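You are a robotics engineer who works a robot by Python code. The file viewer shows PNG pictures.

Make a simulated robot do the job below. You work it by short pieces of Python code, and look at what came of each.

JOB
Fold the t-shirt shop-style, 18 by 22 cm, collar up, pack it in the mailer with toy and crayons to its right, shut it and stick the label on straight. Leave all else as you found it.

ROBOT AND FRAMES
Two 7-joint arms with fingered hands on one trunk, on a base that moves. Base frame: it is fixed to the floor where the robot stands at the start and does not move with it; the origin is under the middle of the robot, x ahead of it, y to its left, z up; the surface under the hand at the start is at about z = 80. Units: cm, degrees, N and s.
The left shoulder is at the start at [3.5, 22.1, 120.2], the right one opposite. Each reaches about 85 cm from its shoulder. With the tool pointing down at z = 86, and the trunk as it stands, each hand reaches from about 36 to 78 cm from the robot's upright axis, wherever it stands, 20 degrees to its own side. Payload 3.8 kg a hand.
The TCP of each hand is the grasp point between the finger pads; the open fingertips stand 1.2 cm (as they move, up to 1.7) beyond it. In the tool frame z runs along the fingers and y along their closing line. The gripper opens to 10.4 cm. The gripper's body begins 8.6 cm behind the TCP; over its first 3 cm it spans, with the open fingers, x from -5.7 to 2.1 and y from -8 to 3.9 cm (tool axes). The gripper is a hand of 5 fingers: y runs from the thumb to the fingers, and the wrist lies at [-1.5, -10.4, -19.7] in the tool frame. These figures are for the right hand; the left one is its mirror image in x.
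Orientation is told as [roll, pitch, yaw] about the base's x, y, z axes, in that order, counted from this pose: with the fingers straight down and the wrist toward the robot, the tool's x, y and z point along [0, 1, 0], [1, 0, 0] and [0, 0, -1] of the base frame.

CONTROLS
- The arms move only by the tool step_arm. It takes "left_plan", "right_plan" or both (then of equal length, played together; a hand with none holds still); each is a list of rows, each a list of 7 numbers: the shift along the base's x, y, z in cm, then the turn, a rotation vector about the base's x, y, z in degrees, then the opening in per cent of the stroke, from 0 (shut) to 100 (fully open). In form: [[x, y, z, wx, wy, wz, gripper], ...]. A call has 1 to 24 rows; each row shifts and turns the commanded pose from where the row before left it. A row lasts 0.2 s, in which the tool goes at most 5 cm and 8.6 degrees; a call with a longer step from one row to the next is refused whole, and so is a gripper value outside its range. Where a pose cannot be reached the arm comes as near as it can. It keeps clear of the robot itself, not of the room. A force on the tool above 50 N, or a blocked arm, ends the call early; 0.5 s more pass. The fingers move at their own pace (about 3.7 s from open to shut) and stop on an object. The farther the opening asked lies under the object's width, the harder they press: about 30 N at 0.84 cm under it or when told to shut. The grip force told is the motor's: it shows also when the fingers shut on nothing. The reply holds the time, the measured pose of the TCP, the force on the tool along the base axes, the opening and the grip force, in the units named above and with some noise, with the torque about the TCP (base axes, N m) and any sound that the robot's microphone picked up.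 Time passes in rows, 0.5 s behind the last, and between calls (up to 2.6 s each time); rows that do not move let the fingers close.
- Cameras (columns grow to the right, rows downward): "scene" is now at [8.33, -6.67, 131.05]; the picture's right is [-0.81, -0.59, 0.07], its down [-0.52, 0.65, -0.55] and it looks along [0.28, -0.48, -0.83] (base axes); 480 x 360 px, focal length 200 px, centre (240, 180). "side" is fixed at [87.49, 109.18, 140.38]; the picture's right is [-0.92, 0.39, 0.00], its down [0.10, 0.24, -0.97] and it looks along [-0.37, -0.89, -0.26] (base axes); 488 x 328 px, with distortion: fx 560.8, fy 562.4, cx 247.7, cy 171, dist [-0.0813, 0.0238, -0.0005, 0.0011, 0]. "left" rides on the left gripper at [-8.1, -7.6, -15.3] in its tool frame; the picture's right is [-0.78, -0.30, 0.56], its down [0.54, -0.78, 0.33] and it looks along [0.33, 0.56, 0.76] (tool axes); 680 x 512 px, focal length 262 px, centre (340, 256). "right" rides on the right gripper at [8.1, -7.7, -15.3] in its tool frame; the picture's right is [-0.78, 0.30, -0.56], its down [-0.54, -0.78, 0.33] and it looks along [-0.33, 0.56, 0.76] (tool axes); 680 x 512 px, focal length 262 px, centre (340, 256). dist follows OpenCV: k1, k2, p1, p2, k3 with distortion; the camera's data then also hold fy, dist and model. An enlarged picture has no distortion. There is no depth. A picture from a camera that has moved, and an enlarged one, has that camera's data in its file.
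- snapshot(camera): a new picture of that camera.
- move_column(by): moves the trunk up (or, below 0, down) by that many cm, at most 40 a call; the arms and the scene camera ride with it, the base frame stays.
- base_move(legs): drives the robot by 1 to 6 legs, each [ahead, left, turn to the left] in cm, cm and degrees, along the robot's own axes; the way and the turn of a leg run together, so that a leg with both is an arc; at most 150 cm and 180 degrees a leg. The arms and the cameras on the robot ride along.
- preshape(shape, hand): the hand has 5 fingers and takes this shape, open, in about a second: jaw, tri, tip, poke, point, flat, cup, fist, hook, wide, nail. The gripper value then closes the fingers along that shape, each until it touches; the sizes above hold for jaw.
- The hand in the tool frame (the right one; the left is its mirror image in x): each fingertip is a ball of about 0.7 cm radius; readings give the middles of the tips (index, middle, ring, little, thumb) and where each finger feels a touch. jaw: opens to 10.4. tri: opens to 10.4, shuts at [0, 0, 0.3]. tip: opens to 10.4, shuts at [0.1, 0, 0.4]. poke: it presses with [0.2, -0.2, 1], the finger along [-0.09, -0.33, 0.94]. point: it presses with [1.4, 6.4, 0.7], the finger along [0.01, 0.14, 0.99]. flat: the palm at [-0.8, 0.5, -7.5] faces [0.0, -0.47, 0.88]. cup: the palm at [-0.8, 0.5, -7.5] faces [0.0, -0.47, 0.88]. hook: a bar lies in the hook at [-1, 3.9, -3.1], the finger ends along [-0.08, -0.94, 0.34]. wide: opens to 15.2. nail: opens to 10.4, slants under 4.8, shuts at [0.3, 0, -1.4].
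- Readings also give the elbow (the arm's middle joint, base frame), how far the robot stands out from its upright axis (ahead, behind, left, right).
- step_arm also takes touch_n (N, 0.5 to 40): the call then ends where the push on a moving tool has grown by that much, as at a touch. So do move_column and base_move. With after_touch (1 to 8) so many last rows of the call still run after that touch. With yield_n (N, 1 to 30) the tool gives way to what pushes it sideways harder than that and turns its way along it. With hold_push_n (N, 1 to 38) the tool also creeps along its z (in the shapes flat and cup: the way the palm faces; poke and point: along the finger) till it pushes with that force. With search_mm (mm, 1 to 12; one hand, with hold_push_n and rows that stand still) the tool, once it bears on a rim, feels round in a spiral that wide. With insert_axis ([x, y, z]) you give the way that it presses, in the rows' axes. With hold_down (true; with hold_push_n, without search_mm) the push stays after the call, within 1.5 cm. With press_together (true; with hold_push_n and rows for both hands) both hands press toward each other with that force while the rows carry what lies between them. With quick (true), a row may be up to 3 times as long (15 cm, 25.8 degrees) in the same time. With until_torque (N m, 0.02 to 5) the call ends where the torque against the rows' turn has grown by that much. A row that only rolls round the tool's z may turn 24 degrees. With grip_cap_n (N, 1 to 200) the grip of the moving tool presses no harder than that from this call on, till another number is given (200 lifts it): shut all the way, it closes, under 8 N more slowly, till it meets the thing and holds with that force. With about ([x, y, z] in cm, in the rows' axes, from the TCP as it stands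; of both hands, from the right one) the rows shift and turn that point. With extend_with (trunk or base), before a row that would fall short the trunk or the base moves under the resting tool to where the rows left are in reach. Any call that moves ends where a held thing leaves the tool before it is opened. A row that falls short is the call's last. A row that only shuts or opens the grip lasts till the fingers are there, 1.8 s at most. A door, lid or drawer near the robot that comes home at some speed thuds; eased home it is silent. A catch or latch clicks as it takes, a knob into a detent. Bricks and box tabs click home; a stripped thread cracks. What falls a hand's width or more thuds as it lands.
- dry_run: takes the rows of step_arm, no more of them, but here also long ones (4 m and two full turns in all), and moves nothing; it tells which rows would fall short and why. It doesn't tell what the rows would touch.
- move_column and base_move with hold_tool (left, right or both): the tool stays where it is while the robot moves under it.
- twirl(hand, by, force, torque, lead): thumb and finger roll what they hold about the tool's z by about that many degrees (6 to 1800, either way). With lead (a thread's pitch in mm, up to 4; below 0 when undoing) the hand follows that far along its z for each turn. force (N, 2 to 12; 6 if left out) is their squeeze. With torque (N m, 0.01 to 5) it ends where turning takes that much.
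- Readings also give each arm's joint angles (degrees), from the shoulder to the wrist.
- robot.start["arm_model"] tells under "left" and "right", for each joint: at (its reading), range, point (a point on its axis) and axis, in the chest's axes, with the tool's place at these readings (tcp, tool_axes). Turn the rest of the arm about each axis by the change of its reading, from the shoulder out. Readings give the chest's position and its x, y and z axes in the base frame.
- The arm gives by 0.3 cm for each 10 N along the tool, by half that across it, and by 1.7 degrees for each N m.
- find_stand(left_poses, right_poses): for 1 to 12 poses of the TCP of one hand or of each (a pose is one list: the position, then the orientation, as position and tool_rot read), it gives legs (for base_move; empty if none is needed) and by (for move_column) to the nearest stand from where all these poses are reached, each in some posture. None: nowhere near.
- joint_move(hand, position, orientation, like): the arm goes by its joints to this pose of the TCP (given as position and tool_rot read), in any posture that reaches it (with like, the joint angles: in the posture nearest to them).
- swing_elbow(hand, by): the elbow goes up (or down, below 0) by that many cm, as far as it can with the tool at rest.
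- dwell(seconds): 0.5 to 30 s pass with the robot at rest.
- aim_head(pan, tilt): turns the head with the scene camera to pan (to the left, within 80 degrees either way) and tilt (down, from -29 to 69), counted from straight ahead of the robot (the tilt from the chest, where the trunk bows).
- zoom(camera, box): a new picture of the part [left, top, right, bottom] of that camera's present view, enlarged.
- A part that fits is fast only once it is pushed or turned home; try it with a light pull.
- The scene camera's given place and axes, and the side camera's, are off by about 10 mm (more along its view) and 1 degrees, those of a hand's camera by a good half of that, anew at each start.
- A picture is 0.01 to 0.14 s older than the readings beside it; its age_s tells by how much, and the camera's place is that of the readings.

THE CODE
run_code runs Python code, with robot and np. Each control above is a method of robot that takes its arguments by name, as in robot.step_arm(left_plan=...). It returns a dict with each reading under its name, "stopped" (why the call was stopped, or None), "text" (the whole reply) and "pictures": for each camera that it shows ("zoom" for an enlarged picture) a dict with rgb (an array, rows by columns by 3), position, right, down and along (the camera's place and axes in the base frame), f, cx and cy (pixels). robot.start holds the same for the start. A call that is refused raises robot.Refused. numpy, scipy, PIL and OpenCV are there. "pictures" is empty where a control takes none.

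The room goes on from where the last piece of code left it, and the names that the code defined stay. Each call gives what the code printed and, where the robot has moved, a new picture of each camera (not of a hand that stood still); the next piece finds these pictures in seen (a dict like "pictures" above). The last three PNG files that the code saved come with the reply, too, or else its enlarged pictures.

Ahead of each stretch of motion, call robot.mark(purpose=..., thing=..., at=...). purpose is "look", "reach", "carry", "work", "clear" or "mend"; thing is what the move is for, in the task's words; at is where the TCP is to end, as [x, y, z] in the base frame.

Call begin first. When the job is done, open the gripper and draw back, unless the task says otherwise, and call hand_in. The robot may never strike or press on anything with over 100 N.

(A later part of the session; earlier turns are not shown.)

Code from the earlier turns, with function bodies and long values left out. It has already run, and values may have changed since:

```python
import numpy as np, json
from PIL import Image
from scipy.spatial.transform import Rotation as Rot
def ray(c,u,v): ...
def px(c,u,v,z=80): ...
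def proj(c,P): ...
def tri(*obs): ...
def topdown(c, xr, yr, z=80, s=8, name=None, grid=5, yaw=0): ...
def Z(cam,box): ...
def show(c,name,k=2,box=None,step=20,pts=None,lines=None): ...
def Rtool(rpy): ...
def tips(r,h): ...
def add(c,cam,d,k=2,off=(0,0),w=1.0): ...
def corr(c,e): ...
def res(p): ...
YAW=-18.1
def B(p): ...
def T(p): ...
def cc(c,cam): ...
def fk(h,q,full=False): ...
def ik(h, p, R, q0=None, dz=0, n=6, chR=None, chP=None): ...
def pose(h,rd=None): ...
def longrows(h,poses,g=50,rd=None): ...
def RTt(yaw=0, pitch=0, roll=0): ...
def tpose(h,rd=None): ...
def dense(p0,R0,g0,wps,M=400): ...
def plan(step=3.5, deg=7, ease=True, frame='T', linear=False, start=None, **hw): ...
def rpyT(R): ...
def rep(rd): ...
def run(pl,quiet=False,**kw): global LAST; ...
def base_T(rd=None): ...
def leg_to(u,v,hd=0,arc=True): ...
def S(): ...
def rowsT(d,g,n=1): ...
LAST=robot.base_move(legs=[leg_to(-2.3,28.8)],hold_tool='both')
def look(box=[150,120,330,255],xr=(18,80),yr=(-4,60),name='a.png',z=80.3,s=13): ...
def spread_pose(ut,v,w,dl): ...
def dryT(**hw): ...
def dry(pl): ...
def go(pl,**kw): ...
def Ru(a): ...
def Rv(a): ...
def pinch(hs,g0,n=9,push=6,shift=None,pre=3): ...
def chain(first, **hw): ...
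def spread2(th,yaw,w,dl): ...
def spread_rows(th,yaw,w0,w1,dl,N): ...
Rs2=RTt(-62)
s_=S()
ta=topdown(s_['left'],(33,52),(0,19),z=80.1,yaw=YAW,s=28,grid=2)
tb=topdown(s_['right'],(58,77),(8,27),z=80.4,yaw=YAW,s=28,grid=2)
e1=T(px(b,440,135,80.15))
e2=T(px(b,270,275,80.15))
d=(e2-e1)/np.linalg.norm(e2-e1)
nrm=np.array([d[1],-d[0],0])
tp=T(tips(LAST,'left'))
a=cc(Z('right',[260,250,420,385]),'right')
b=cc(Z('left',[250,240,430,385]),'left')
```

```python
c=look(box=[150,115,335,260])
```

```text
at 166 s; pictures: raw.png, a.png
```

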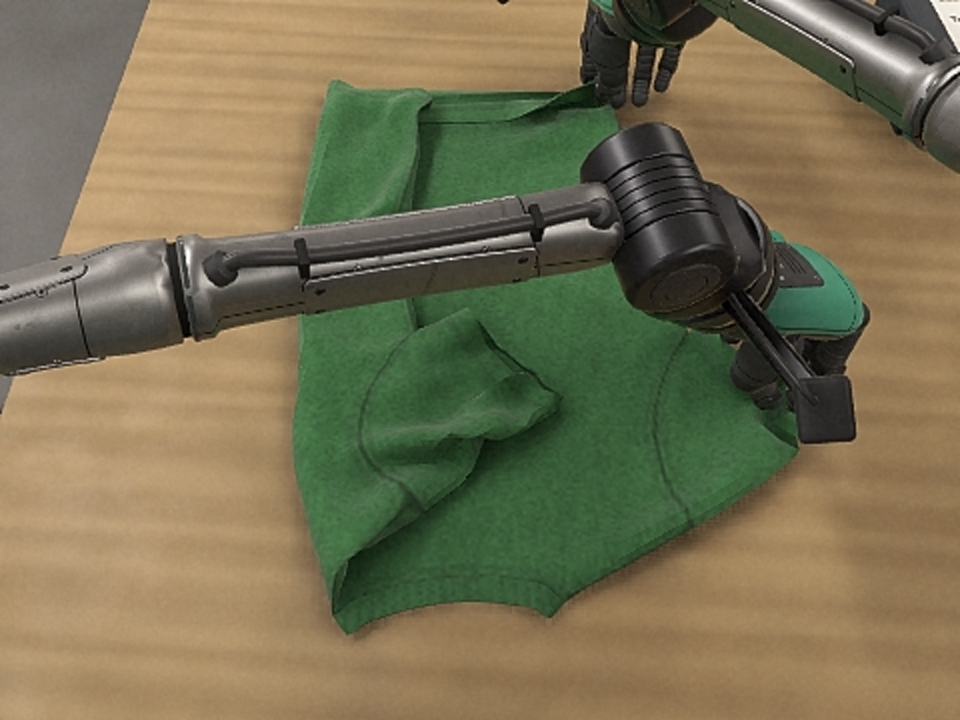

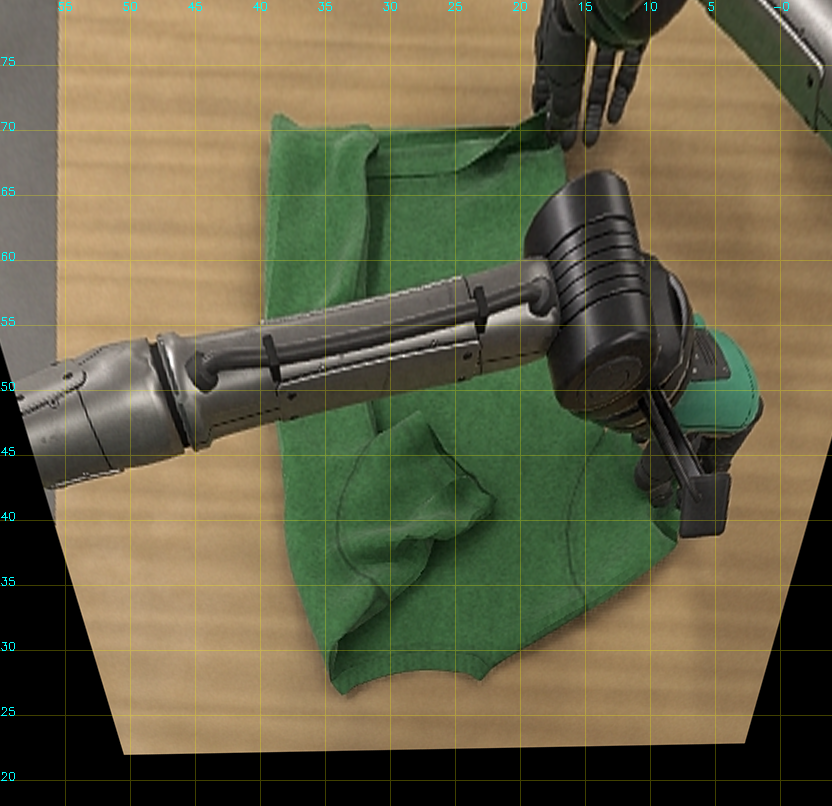

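```python
robot.mark(purpose='work',thing='t-shirt (fold right side in)',at=B([40.1,29,84.6]).tolist())
W=dict(left=[([41.2,10.4,83.6],RTt(-63,-2),0),([41,14,88],RTt(-70,-9),0),([40.7,19.8,90.4],RTt(-80,-19),0),([40.3,25.6,88.2],RTt(-92,-31),0),([40.1,29,84.8],RTt(-100,-40),0)],
 right=[([68.6,18,82.2],Ru(-2)@RTt(0,-3),0),([68.5,19.3,84],Ru(-7)@RTt(0,-5),0),([68.4,21.6,85],Ru(-15)@RTt(0,-8),0),([68.2,23.7,84.1],Ru(-24)@RTt(0,-11),0),([68.1,24.9,82.7],Ru(-32)@RTt(0,-14),0)])
go(plan(**W,step=1.6))
c=look(box=[150,115,335,260])
```

```text
18 rows: every row is in reach
  left T [40.32 29.   84.32] rpy [   0.3  -39.5 -100. ] F [ 0.1   0.03 -0.6 ] w 0.1 gf 29.8
  right T [67.92 24.48 82.13] rpy [-32.9 -11.4   7. ] F [-0.25  0.76  0.2 ] w 0.03 gf 29.9
  t 170.6 stopped None ["left joints allow a turn about the tool's z of: [60.0, -50.0]", "right joints allow a turn about the tool's z of: [0.0, -40.0]"]
at 171 s; pictures: scene, right, left, side, raw.png, a.png
```

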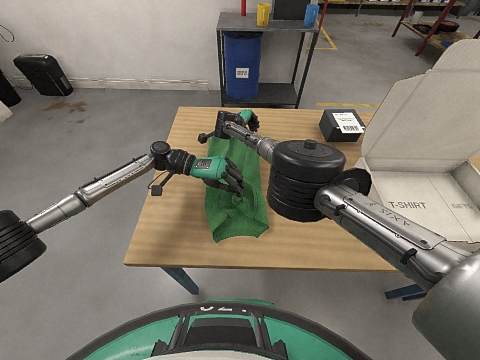

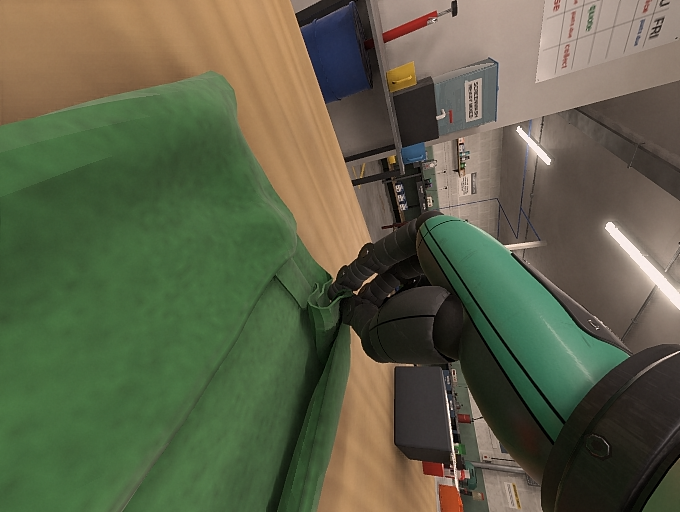

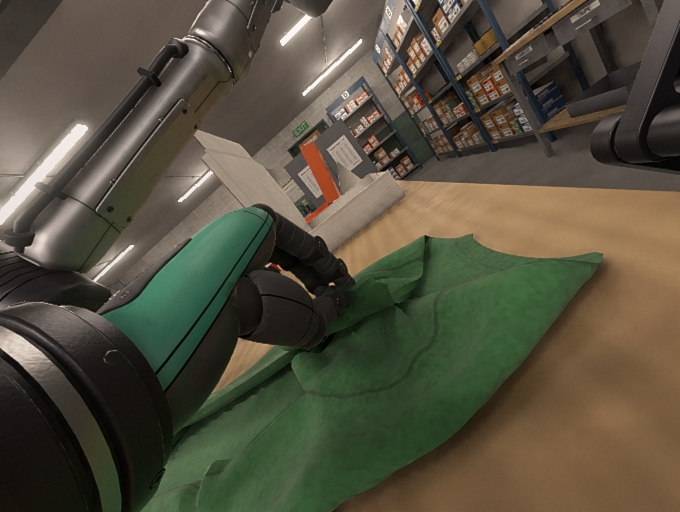

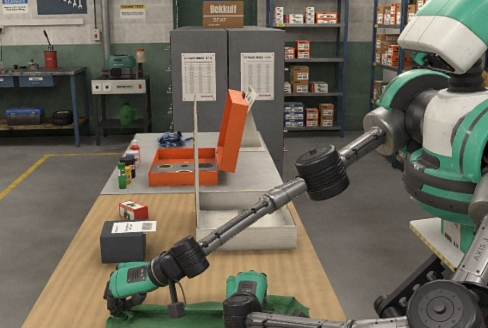

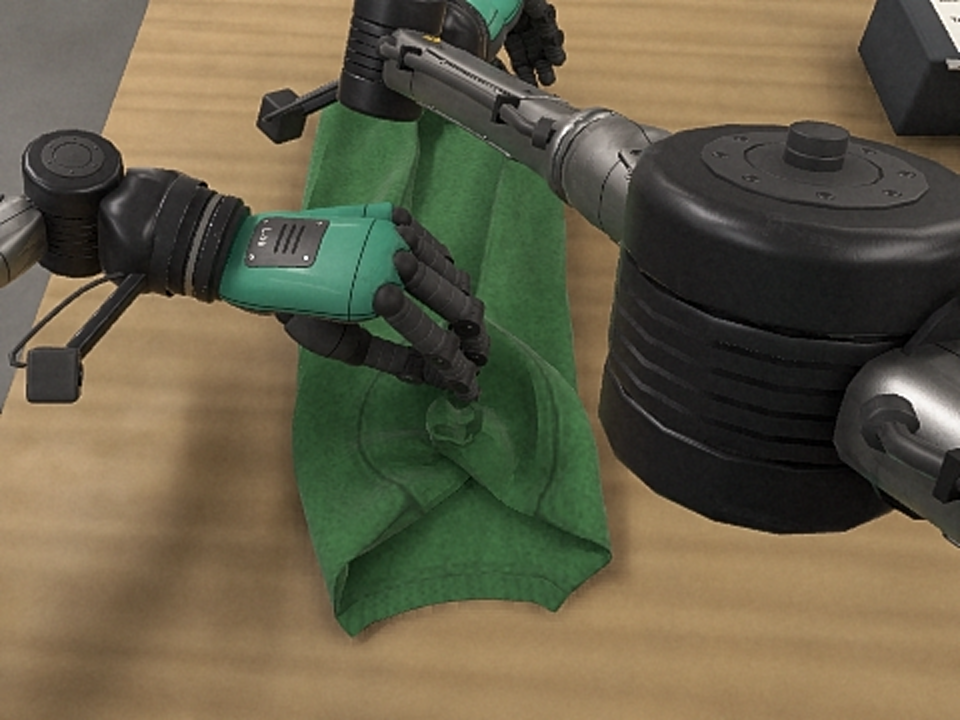

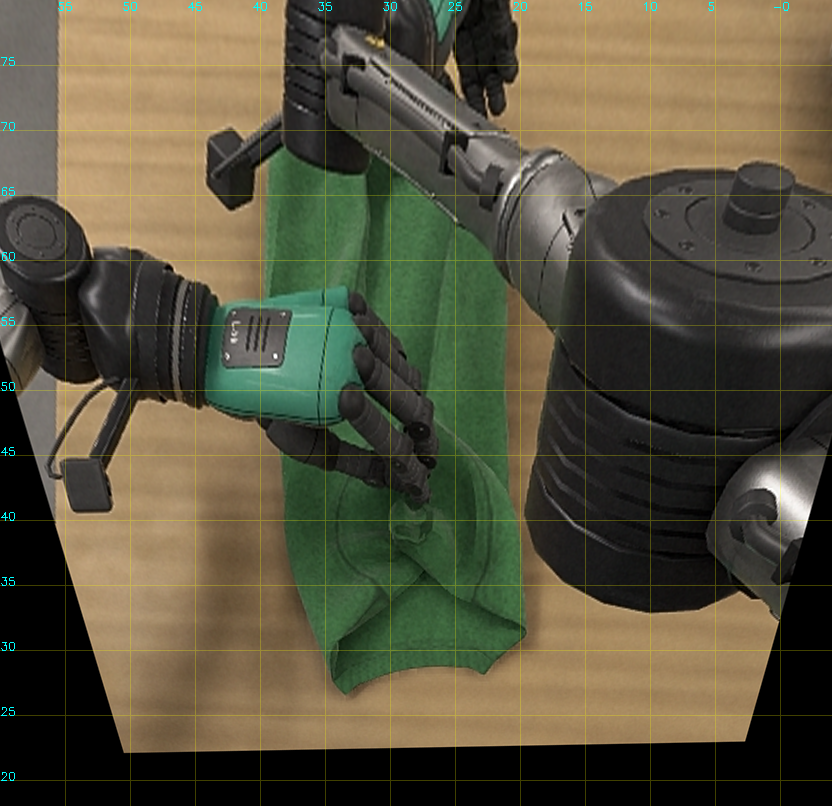

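```python
robot.mark(purpose='clear',thing='t-shirt right side',at=B([45,13,92]).tolist())
L=rowsT([0,0,-.3],0)+rowsT([0,0,0],8)+rowsT([0,-.1,0.15],16)+rowsT([0,-.1,0.2],24)+rowsT([0,0,0.4],30)+rowsT([0,.4,.7],32)+rowsT([0,1,1.4],32)
Rr_=rowsT([0,0,0],0)+rowsT([0,0,0],8)+rowsT([0,0,0],16)+rowsT([0,0,0.1],22)+rowsT([0,0,0.2],27)+rowsT([0,.3,.6],30)+rowsT([-.1,.5,1.3],32)
pl=chain(dict(left=L,right=Rr_),left=[([39.5,34,89.5],RTt(-88,-28),32),([37,43,91],RTt(-55,-5),32)],right=[([65,23,89],Ru(-18)@RTt(5,-8),32),([49,11,92],RTt(30),32)],step=3,deg=7.5)
go(pl)
c=look(box=[150,115,335,260])
```

```text
17 rows: every row is in reach
  left T [36.92 43.09 91.02] rpy [ -0.2  -5.1 -55. ] F [-0.35 -0.22 -0.6 ] w 3.24 gf 0.2
  right T [49.07 11.11 92.12] rpy [-0.1 -0.2 30.2] F [-0.35  0.41 -0.5 ] w 3.41 gf 0.1
  t 177.1 stopped None ["left joints allow a turn about the tool's z of: [190.0, -140.0]", "right joints allow a turn about the tool's z of: [150.0, -180.0]"]
at 177 s; pictures: scene, right, left, side, raw.png, a.png
```

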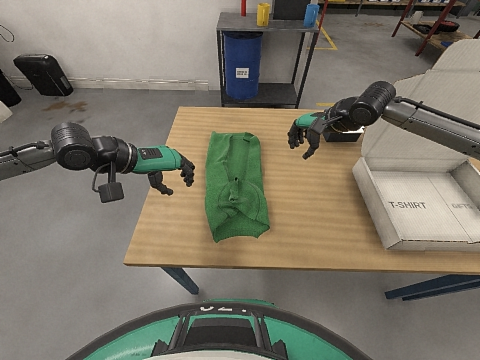

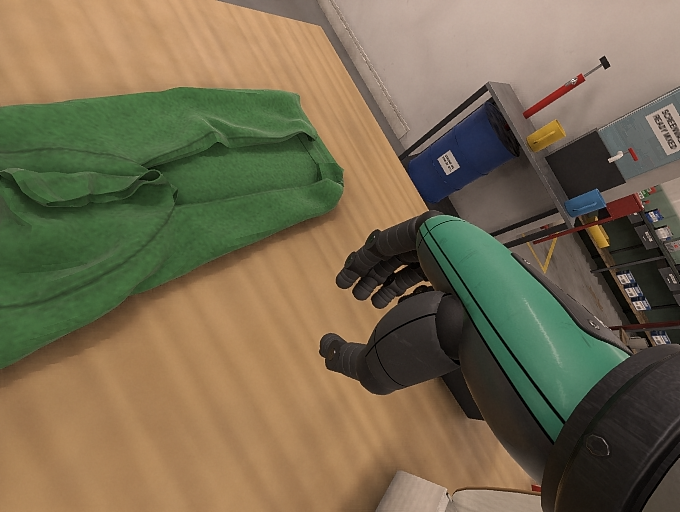

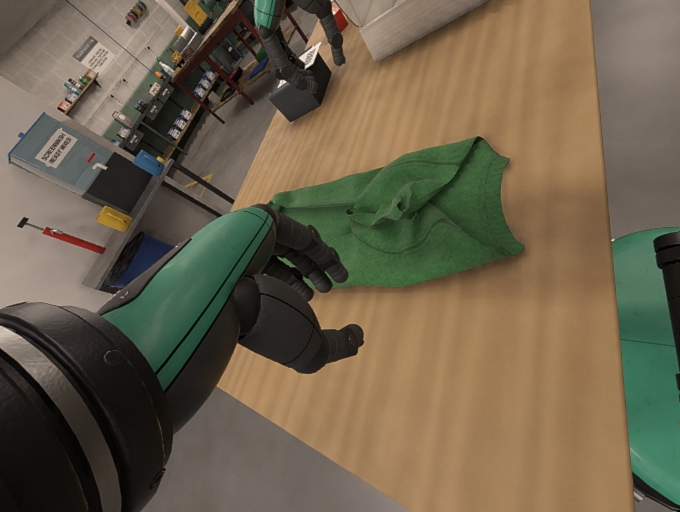

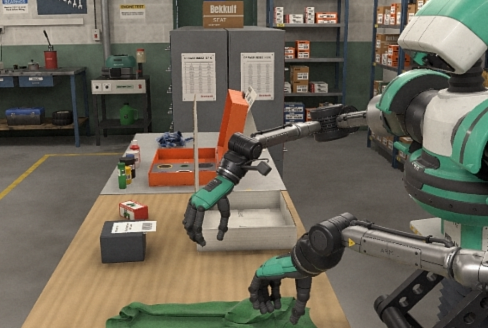

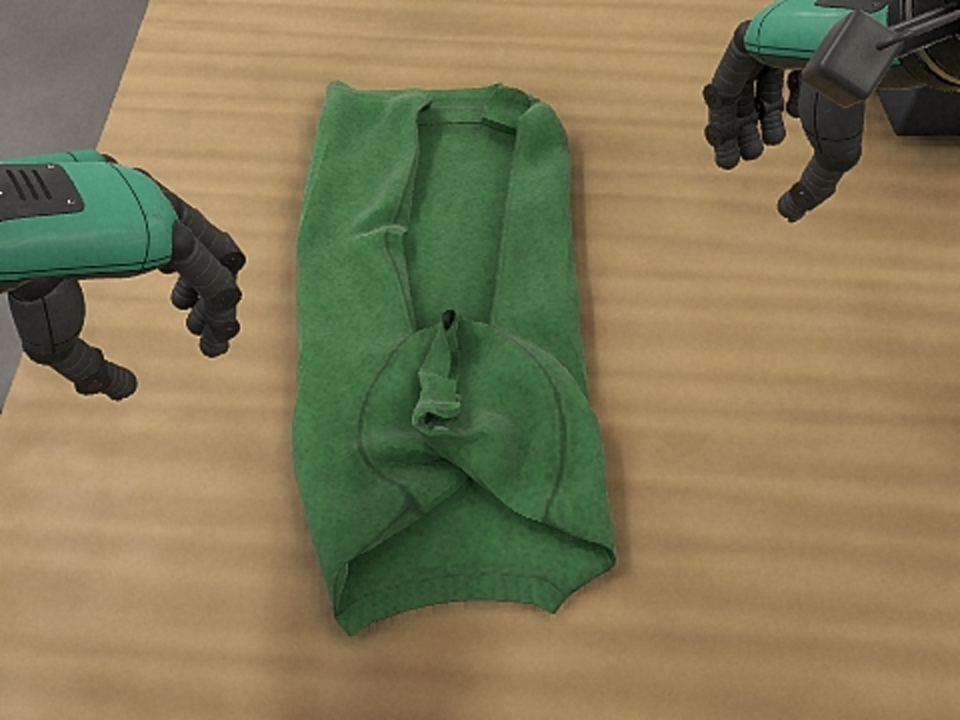

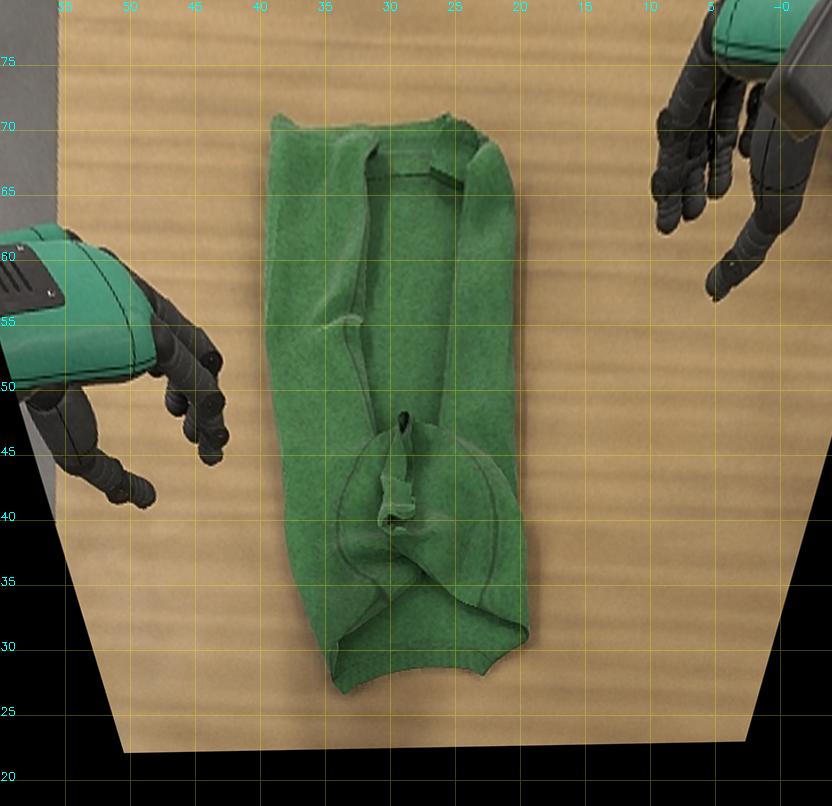

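```python
s_=S()
b=cc(Z('left',[440,110,660,275]),'left');show(b,'a.png',k=1.5)
c3=cc(Z('scene',[200,205,280,275]),'scene');show(c3,'b.png')
sd=cc(Z('side',[215,280,335,328]),'side');show(sd,'c.png')
print([T(px(s_['left'],u,v,79.7)) for u,v in((591,20),(610,240),(634,500))])
```

```text
[array([21.32,  5.15, 79.7 ]), array([21.5 , 32.97, 79.7 ]), array([21.55, 49.74, 79.7 ])]
at 177 s; pictures: a.png, b.png, c.png
```

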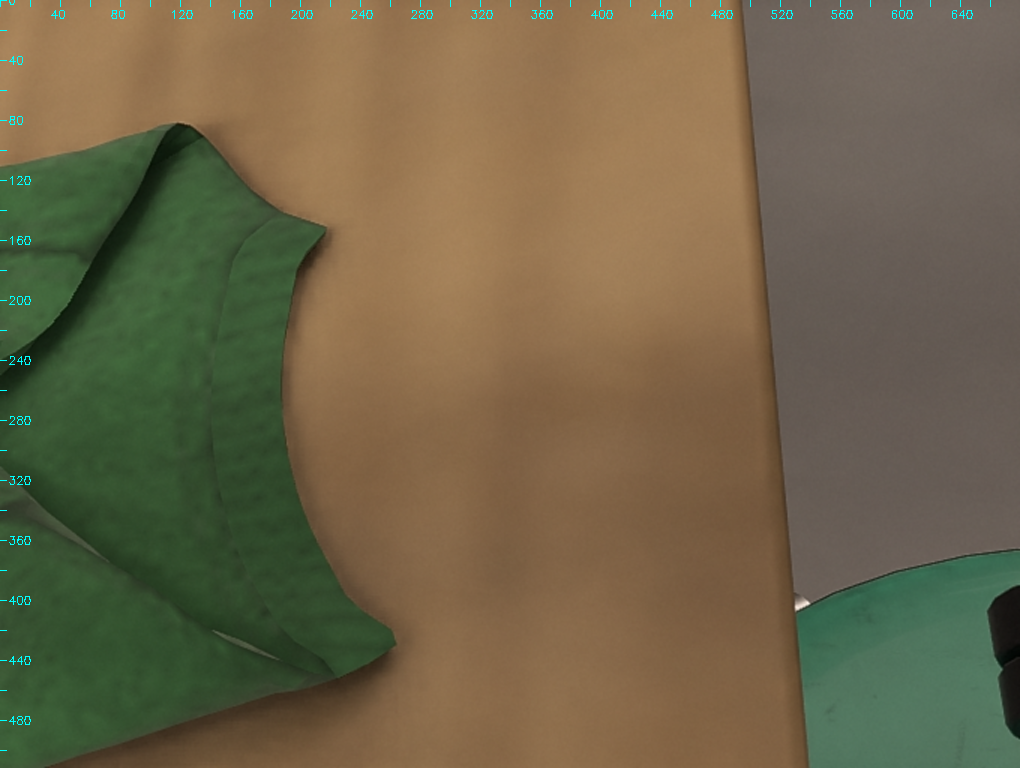

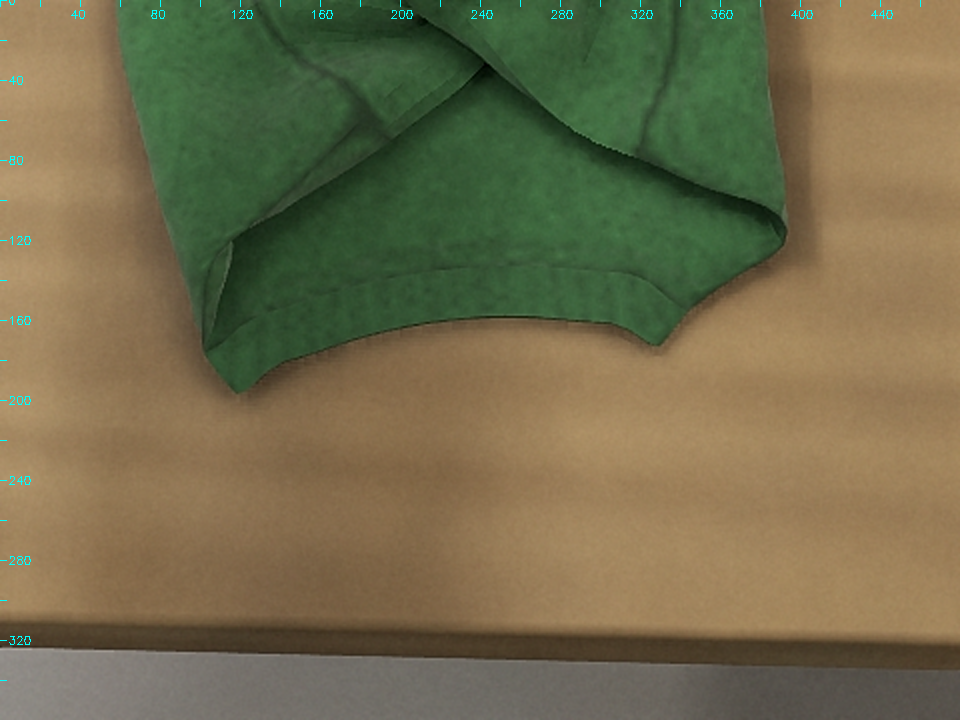

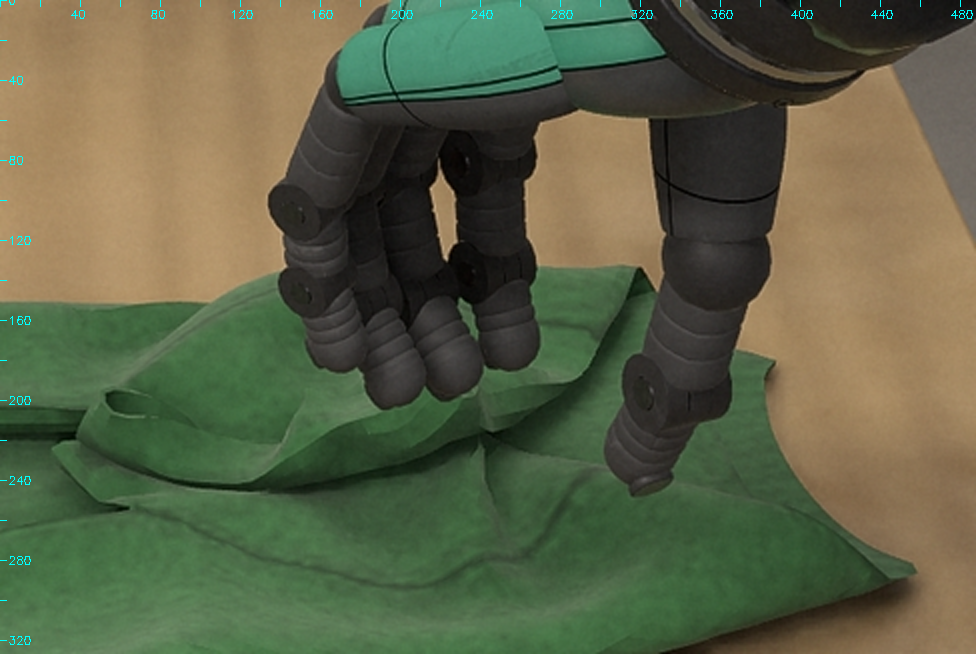

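```python
for n,o in dict(tipL=((b,394/1.5,644/1.5),(c3,238/2,394/2),(sd,917/2,572/2)),tipR=((b,327/1.5,229/1.5),(c3,658/2,346/2),(sd,775/2,361/2)),corR=((b,181/1.5,124/1.5),(c3,783/2,220/2),(sd,640/2,267/2))).items():
    p,e=tri(*o);print(n,T(p),e)
print('edge top',T(px(c3,240,313.5,79.7)),'left cam',T(px(b,777/1.5,380/1.5,79.7)),T(px(b,765/1.5,380/1.5,79.7)))
for u0 in (21.0,21.2,21.4):
    o,d=ray(c3,240,329);o=T(o);d=T(d);print(u0,'lower edge z',o[2]+d[2]*(u0-o[0])/d[0])
def Rz(a): return Rot.from_euler('z',a,degrees=True).as_matrix()
du=8.3
for yaw in (22,28):
  W={}
  for h,s in(('left',1),('right',-1)):
    Rg=RTt(-s*yaw,-50);v=29.5+s*5.3
    W[h]=[([26+du,v+s*8,90],RTt(-s*45,-25)),([19+du,v+s*2,83],Rg),([19+du,v+s*1,79.5],Rg),([22+du,v,80],Rg),([20.6+du,v,80.3],Rg),([24+du,v,87],Rv(8)@Rg),([32+du,v,95],Rv(22)@Rg),([40+du,v,98],Rv(34)@Rg),([51+du,v,92],Rv(50)@Rg),([58.5+du,v,84],Rv(60)@Rg)]
  print(yaw,dryT(**W))
```

```text
tipL [26.72 33.58 80.09] [0.24, 0.13, 0.14]
tipR [28.22 22.85 79.89] [0.19, 0.09, 0.12]
corR [31.3  19.52 80.99] [0.17, 0.1, 0.1]
edge top [21.24 27.28 79.7 ] left cam [21.37 28.43 79.7 ] [21.52 28.4  79.7 ]
21.0 lower edge z 77.75650751698448
21.2 lower edge z 76.89874782866389
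21.4 lower edge z 76.04098814034327
22 left hand would fall short: row 10 (row 10: the arm is stretched; short by 0.5 cm and 0.0 degrees; the last pose is in reach with the trunk moved by -10.0 cm; with extend_with the robot looks for a place from which the rows are in reach) | right hand would fall short: row 10 (row 10: the arm is stretched; short by 0.5 cm and 0.0 degrees; the last pose is in reach with the trunk moved by -10.0 cm; with extend_with the robot looks for a place from which the rows are in reach)
28 left hand would fall short: row 10 (row 10: the arm is stretched; short by 0.9 cm and 1.0 degrees; the last pose is in reach with the trunk moved by -10.0 cm; with extend_with the robot looks for a place from which the rows are in reach) | right hand would fall short: row 10 (row 10: the arm is stretched; short by 0.9 cm and 1.0 degrees; the last pose is in reach with the trunk moved by -10.0 cm; with extend_with the robot looks for a place from which the rows are in reach)
at 177 s; pictures: scene, side
```

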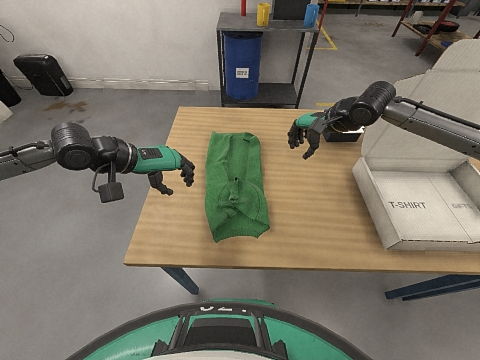

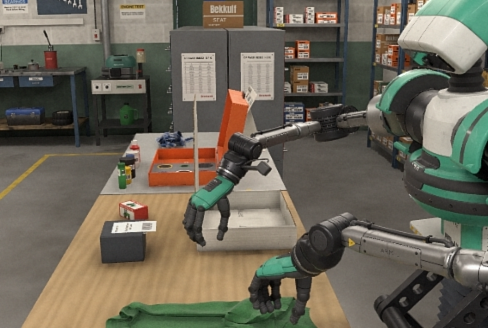

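```python
du=6.8;W={}
for h,s in(('left',1),('right',-1)):
    Rg=RTt(-s*24,-50);v=29.3+s*5.3
    W[h]=[([26+du,v+s*8,90],RTt(-s*45,-25)),([19+du,v+s*2,83],Rg),([19+du,v+s*1,79.5],Rg),([22+du,v,80],Rg),([20.6+du,v,80.3],Rg),([24+du,v,87],Rv(8)@Rg),([32+du,v,95],Rv(22)@Rg),([40+du,v,98],Rv(34)@Rg),([51+du,v,92],Rv(50)@Rg),([58.5+du,v,84],Rv(60)@Rg)]
t=dryT(**W);print(t);assert t.startswith('every')
robot.mark(purpose='reach',thing='t-shirt shoulders',at=B([35.5,28.6,81.3]).tolist())
Rd=RTt(96,-1.1)
go(plan(right=[([41,21,89.5],RTt(70),75),([35.8,28,85.5],Rd,98),([35.5,28.6,81.7],Rd,100)],left=[([35,46,91],RTt(-50,-10),45),([33.5,47.5,90.5],RTt(-46,-17),58),([32.5,48,90],RTt(-42,-22),66)],step=2.8,deg=7))
run(dict(right_plan=rowsT([0,0,0],100,5)),hold_push_n=4,hold_down=True)
robot.mark(purpose='work',thing='t-shirt (slide the collar over the table edge)',at=B([27,29.5,81.3]).tolist())
LAST=robot.base_move(legs=[leg_to(-9.1,29.2)]);rep(LAST);print(base_T())
c=look(box=[150,125,335,270],xr=(14,76))
```

```text
every row is in reach
12 rows: every row is in reach
  left T [32.56 47.98 89.98] rpy [  0.1 -22.  -42.2] F [-0.25  0.13 -0.4 ] w 6.81 gf 0.2
  right T [35.53 28.62 81.61] rpy [ 0.3 -0.8 95.8] F [ 0.13  0.25 -0.4 ] w 9.82 gf 0.2
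  t 179.9 stopped None ["left joints allow a turn about the tool's z of: [0.0, -10.0]", "right joints allow a turn about the tool's z of: [130.0, -150.0]"]
  left T [32.56 47.98 89.95] rpy [  0.1 -21.9 -42.2] F [-0.06  0.19 -0.5 ] w 6.85 gf 0.0
  right T [35.6  28.7  81.15] rpy [ 0.1 -1.1 95.7] F [ 0.57 -0.13  4.9 ] w 9.8 gf 0.1
  t 181.3 stopped None ["right joints allow a turn about the tool's z of: [150.0, -150.0]"]
  left T [25.89 48.16 89.97] rpy [  0.1 -21.9 -42.4] F [-0.06  0.19 -0.3 ] w 6.86 gf 0.1
  right T [28.68 28.87 81.12] rpy [ 0.2 -1.1 95.6] F [-1.55  0.23  5.1 ] w 9.51 gf 0.1
  t 183.3 stopped None []
[-9.31 29.39  0.4 ]
at 184 s; pictures: scene, right, left, side, raw.png, a.png
```

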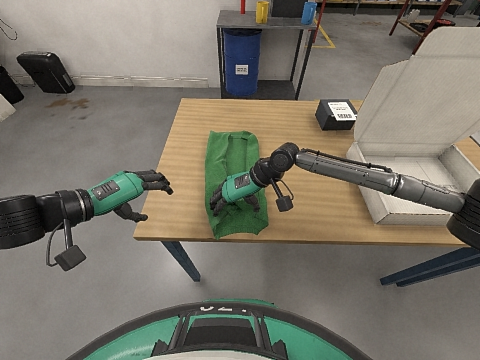

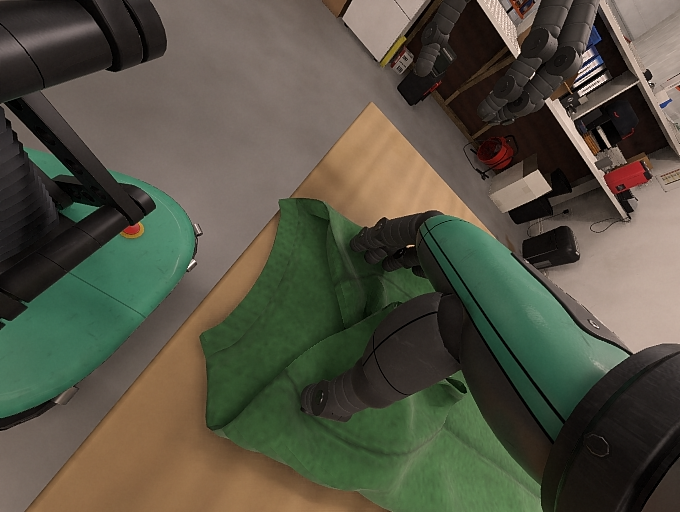

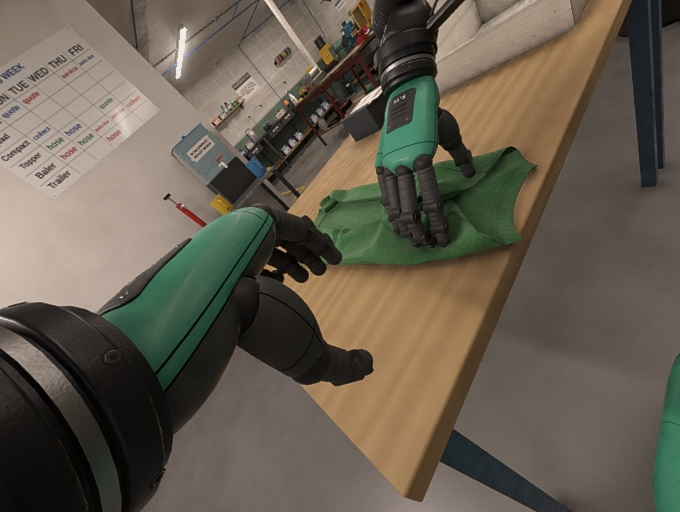

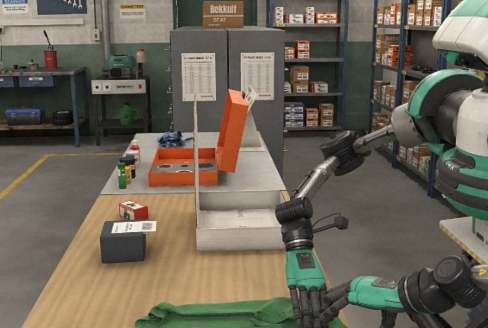

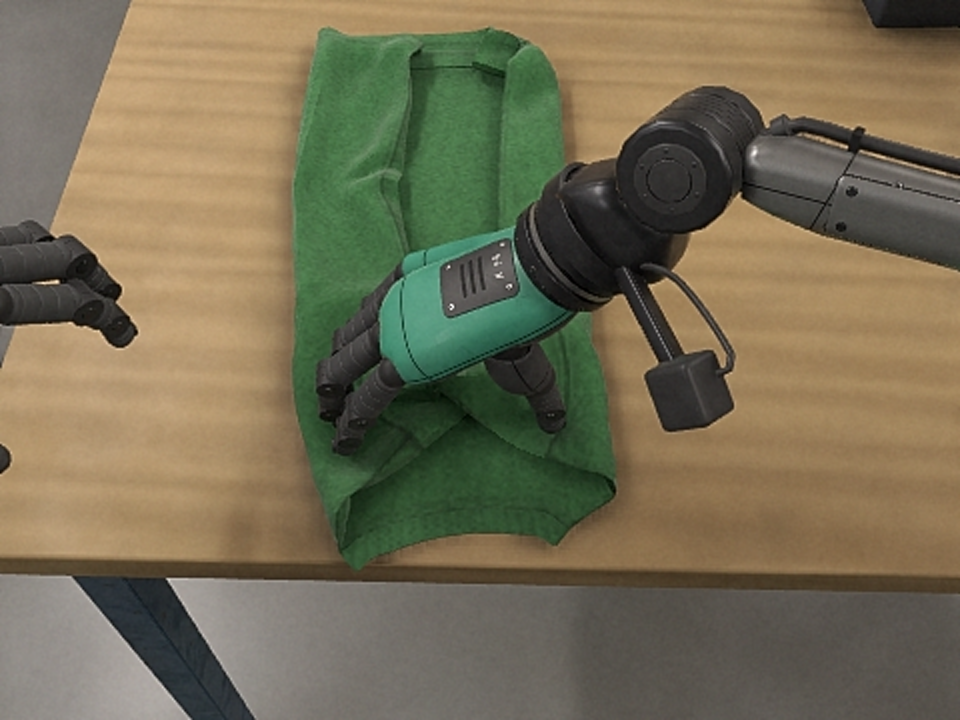

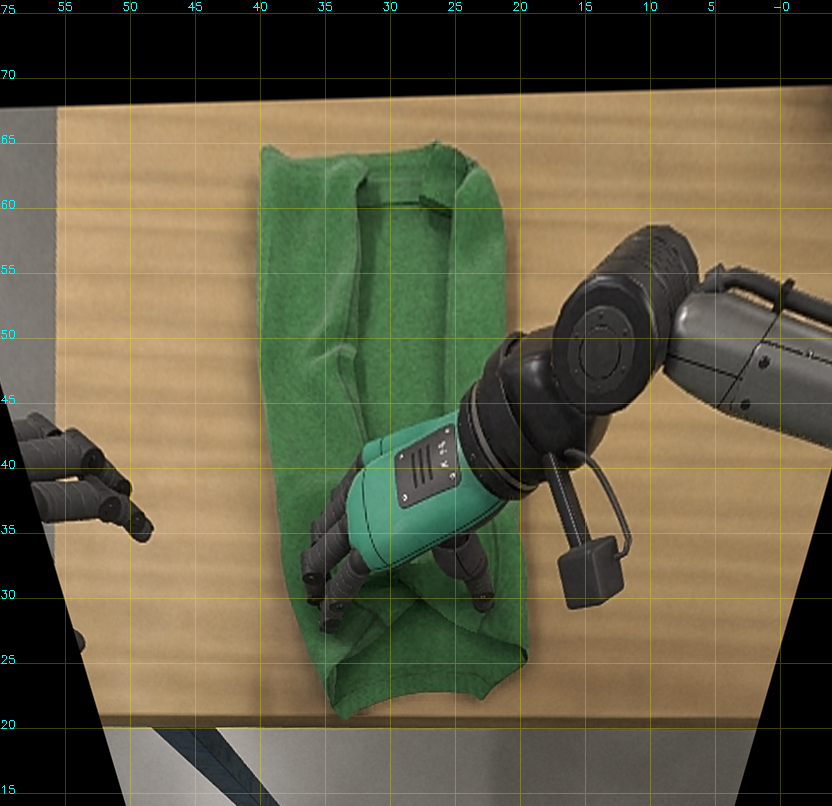

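```python
go(plan(right=[([26.1,29.6,81.12],RTt(88,-1.1),100)],step=.5,deg=1.5),hold_push_n=4)
c=look(box=[150,125,335,270],xr=(14,76))
```

```text
7 rows: every row is in reach
  left T [25.82 48.13 89.98] rpy [  0.1 -21.9 -42.4] F [-0.22  0.35 -0.5 ] w 6.86 gf 0.0
  right T [26.09 29.63 81.14] rpy [-0.3 -1.1 88. ] F [ 1.3 -0.1  4.8] w 9.04 gf 0.0
  t 188.3 stopped None ["right joints allow a turn about the tool's z of: [120.0, -170.0]"]
at 189 s; pictures: scene, right, side, raw.png, a.png
```

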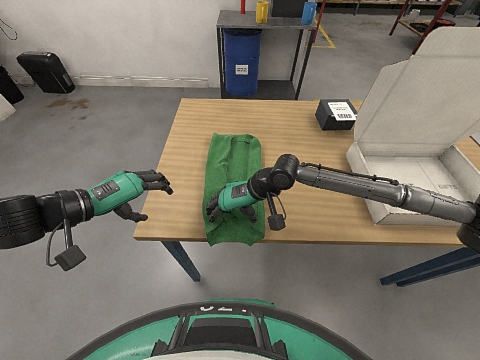

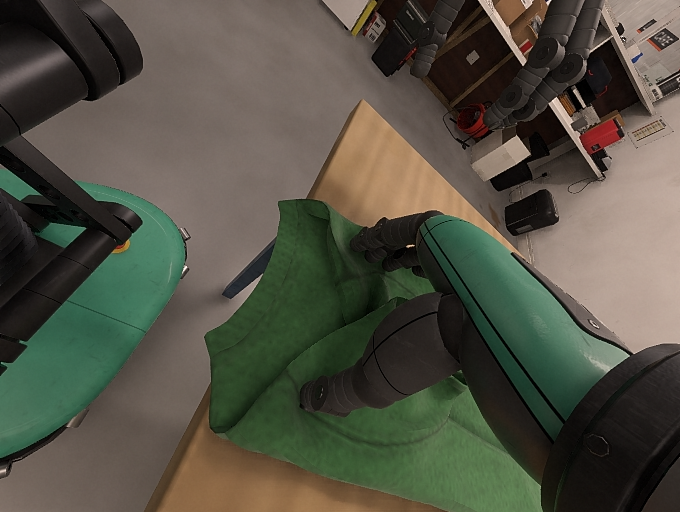

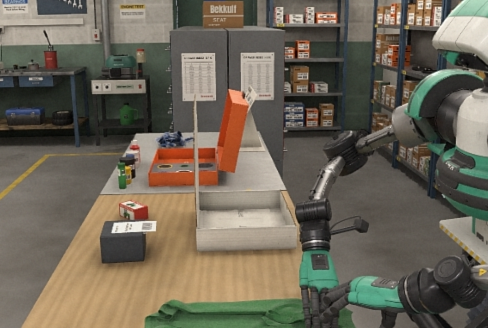

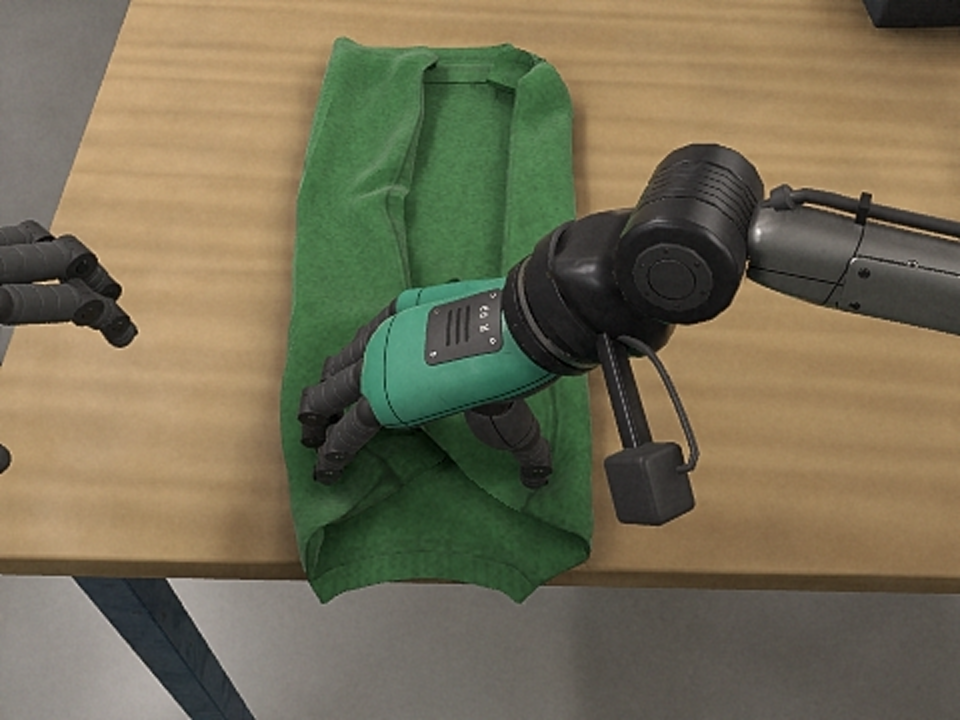

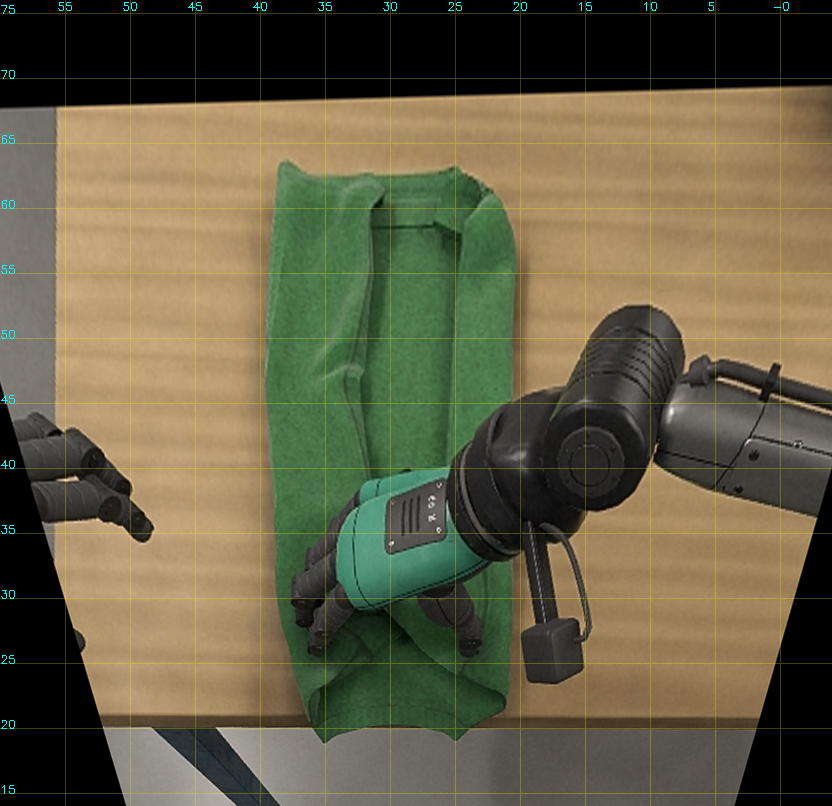

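```python
b=cc(Z('left',[440,120,590,270]),'left');show(b,'a.png',k=1.5)
a=cc(Z('right',[150,180,360,450]),'right');show(a,'c.png',k=1.5)
c3=cc(Z('scene',[200,215,275,265]),'scene');show(c3,'b.png')
```

```text
at 193 s; pictures: a.png, c.png, b.png
```

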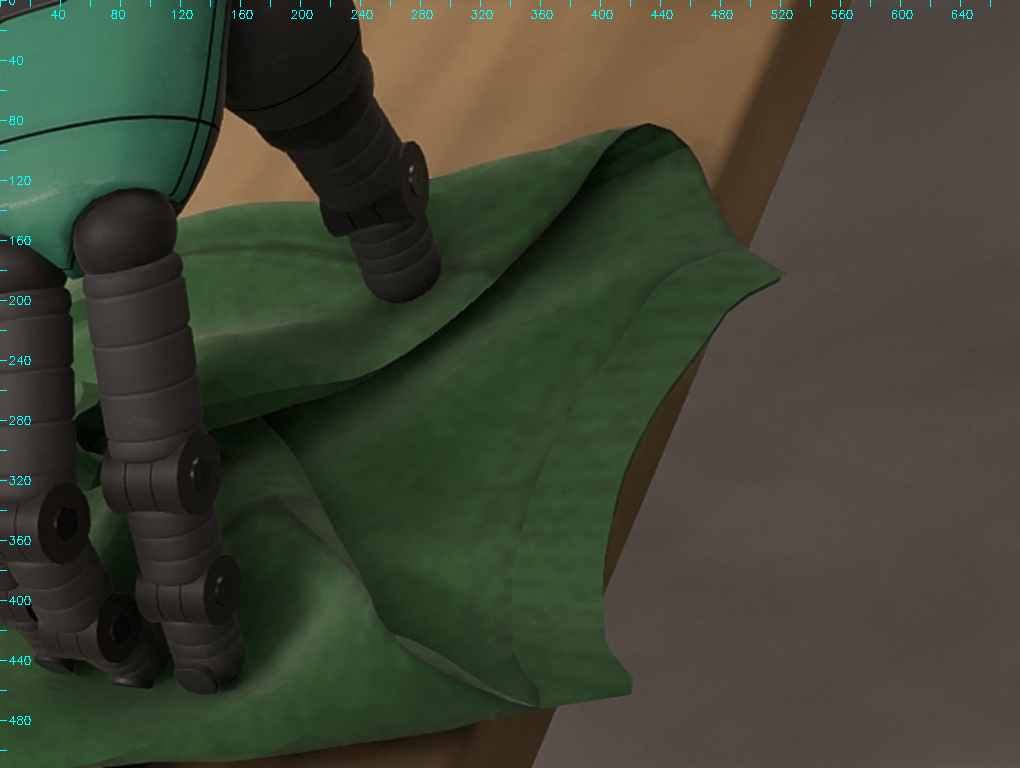

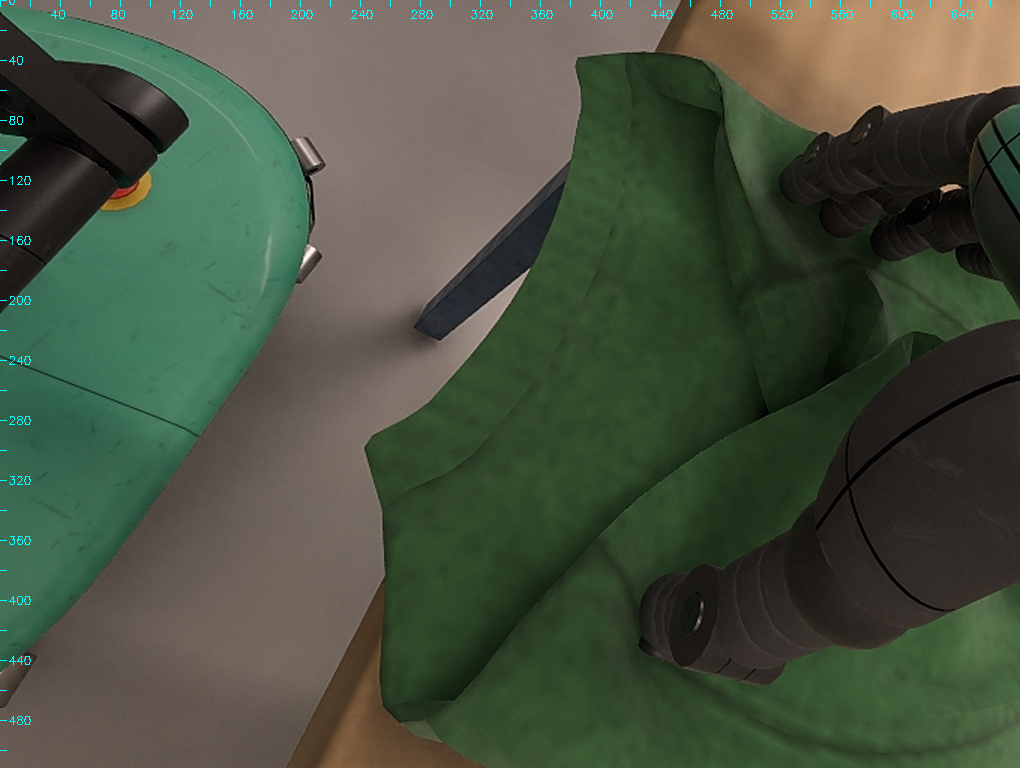

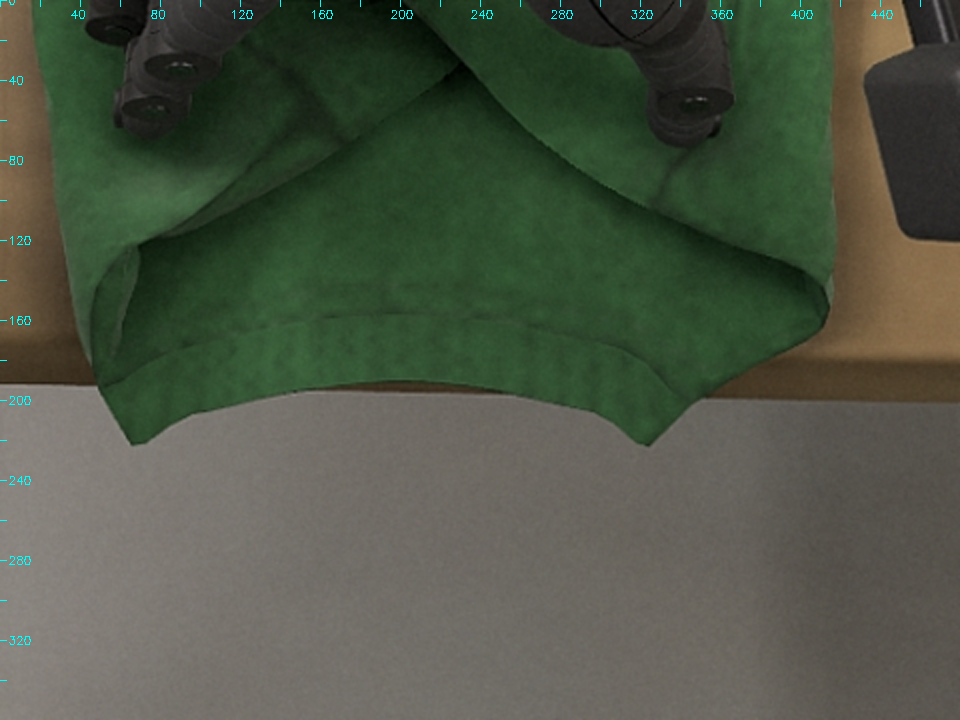

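```python
for n,o in dict(tipL=((b,631/1.5,690/1.5),(c3,134/2,445/2),(a,577/1.5,60/1.5)),tipR=((b,783/1.5,274/1.5),(c3,648/2,446/2),(a,366/1.5,445/1.5)),corR=((b,648/1.5,125/1.5),(c3,822/2,285/2),(a,400/1.5,720/1.5))).items():
    p,e=tri(*o);print(n,T(p),e)
print('top edge',T(px(b,775/1.5,40/1.5,79.7)),T(px(a,330/1.5,740/1.5,79.7)),T(px(a,690/1.5,20/1.5,79.7)),T(px(c3,450,181,79.7)))
for cam,(u,v) in ((b,(823/1.5,50/1.5)),(b,(540/1.5,750/1.5)),(a,(300/1.5,742/1.5)),(c3,(450,201))):
    o,d=ray(cam,u,v);o=T(o);d=T(d);print([round(o[0]+d[0]*(z-o[2])/d[2],2) for z in (77.2,76.7,76.2)])
```

```text
tipL [18.97 35.33 80.1 ] [0.24, 0.19, 0.15]
tipR [19.26 24.98 79.67] [0.26, 0.22, 0.19]
corR [21.96 21.35 81.1 ] [0.34, 0.13, 0.41]
top edge [21.32 17.22 79.7 ] [20.98 20.77 79.7 ] [21.15 39.57 79.7 ] [20.97 19.53 79.7 ]
[np.float64(21.47), np.float64(21.69), np.float64(21.92)]
[np.float64(21.43), np.float64(21.65), np.float64(21.87)]
[np.float64(21.03), np.float64(21.12), np.float64(21.22)]
[np.float64(21.02), np.float64(21.2), np.float64(21.38)]
at 193 s; pictures: none, as the robot has not moved
```

```python
VG={'left':34.9,'right':25.2};SG={'left':1,'right':-1}
RG={h:RTt(-SG[h]*24,-55) for h in VG}
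robot.mark(purpose='reach',thing='t-shirt collar',at=B([20.4,25.2,80.4]).tolist())
W=dict(left=[([24.5,47,89],RTt(-40,-28),60),([21,42,86],RTt(-32,-42),48),([17.6,36.6,81.8],RG['left'],42),([18.2,35.7,80.6],RG['left'],42)],
 right=[([26,29,85],RTt(84,-3),85),([21,19.5,87.5],RTt(48,-32),52),([17.6,23.4,81.8],RG['right'],42),([18.2,24.4,80.6],RG['right'],42)])
pl=plan(**W,step=2.6,deg=7.5)
W2={h:[(np.array(w[0]),w[1]) for w in W[h]]+[([20.4,VG[h],80.35],RG[h]),([24.5,VG[h],86.5],Rv(8)@RG[h]),([31.5,VG[h],94],Rv(20)@RG[h]),([40,VG[h],99.3],Rv(34)@RG[h]),([51,VG[h],95],Rv(48)@RG[h]),([57,VG[h],87.5],Rv(58)@RG[h]),([59.7,VG[h],83.5],Rv(60)@RG[h])] for h in W}
t=dryT(**W2);print(t)
print(dry(pl))
```

```text
right hand would fall short: row 4, 5 (row 4: the arm would meet the robot's body; short by 0.6 cm and 0.0 degrees; another posture of the arm reaches the last pose; with extend_with the robot looks for a place from which the rows are in reach)
14 rows: right hand would fall short: row 14 (row 14: the arm would meet the robot's body; short by 0.6 cm and 0.0 degrees; the last pose is in reach with the trunk moved by -5.0 cm; with extend_with the robot looks for a place from which the rows are in reach)
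False
at 194 s; pictures: scene, side
```

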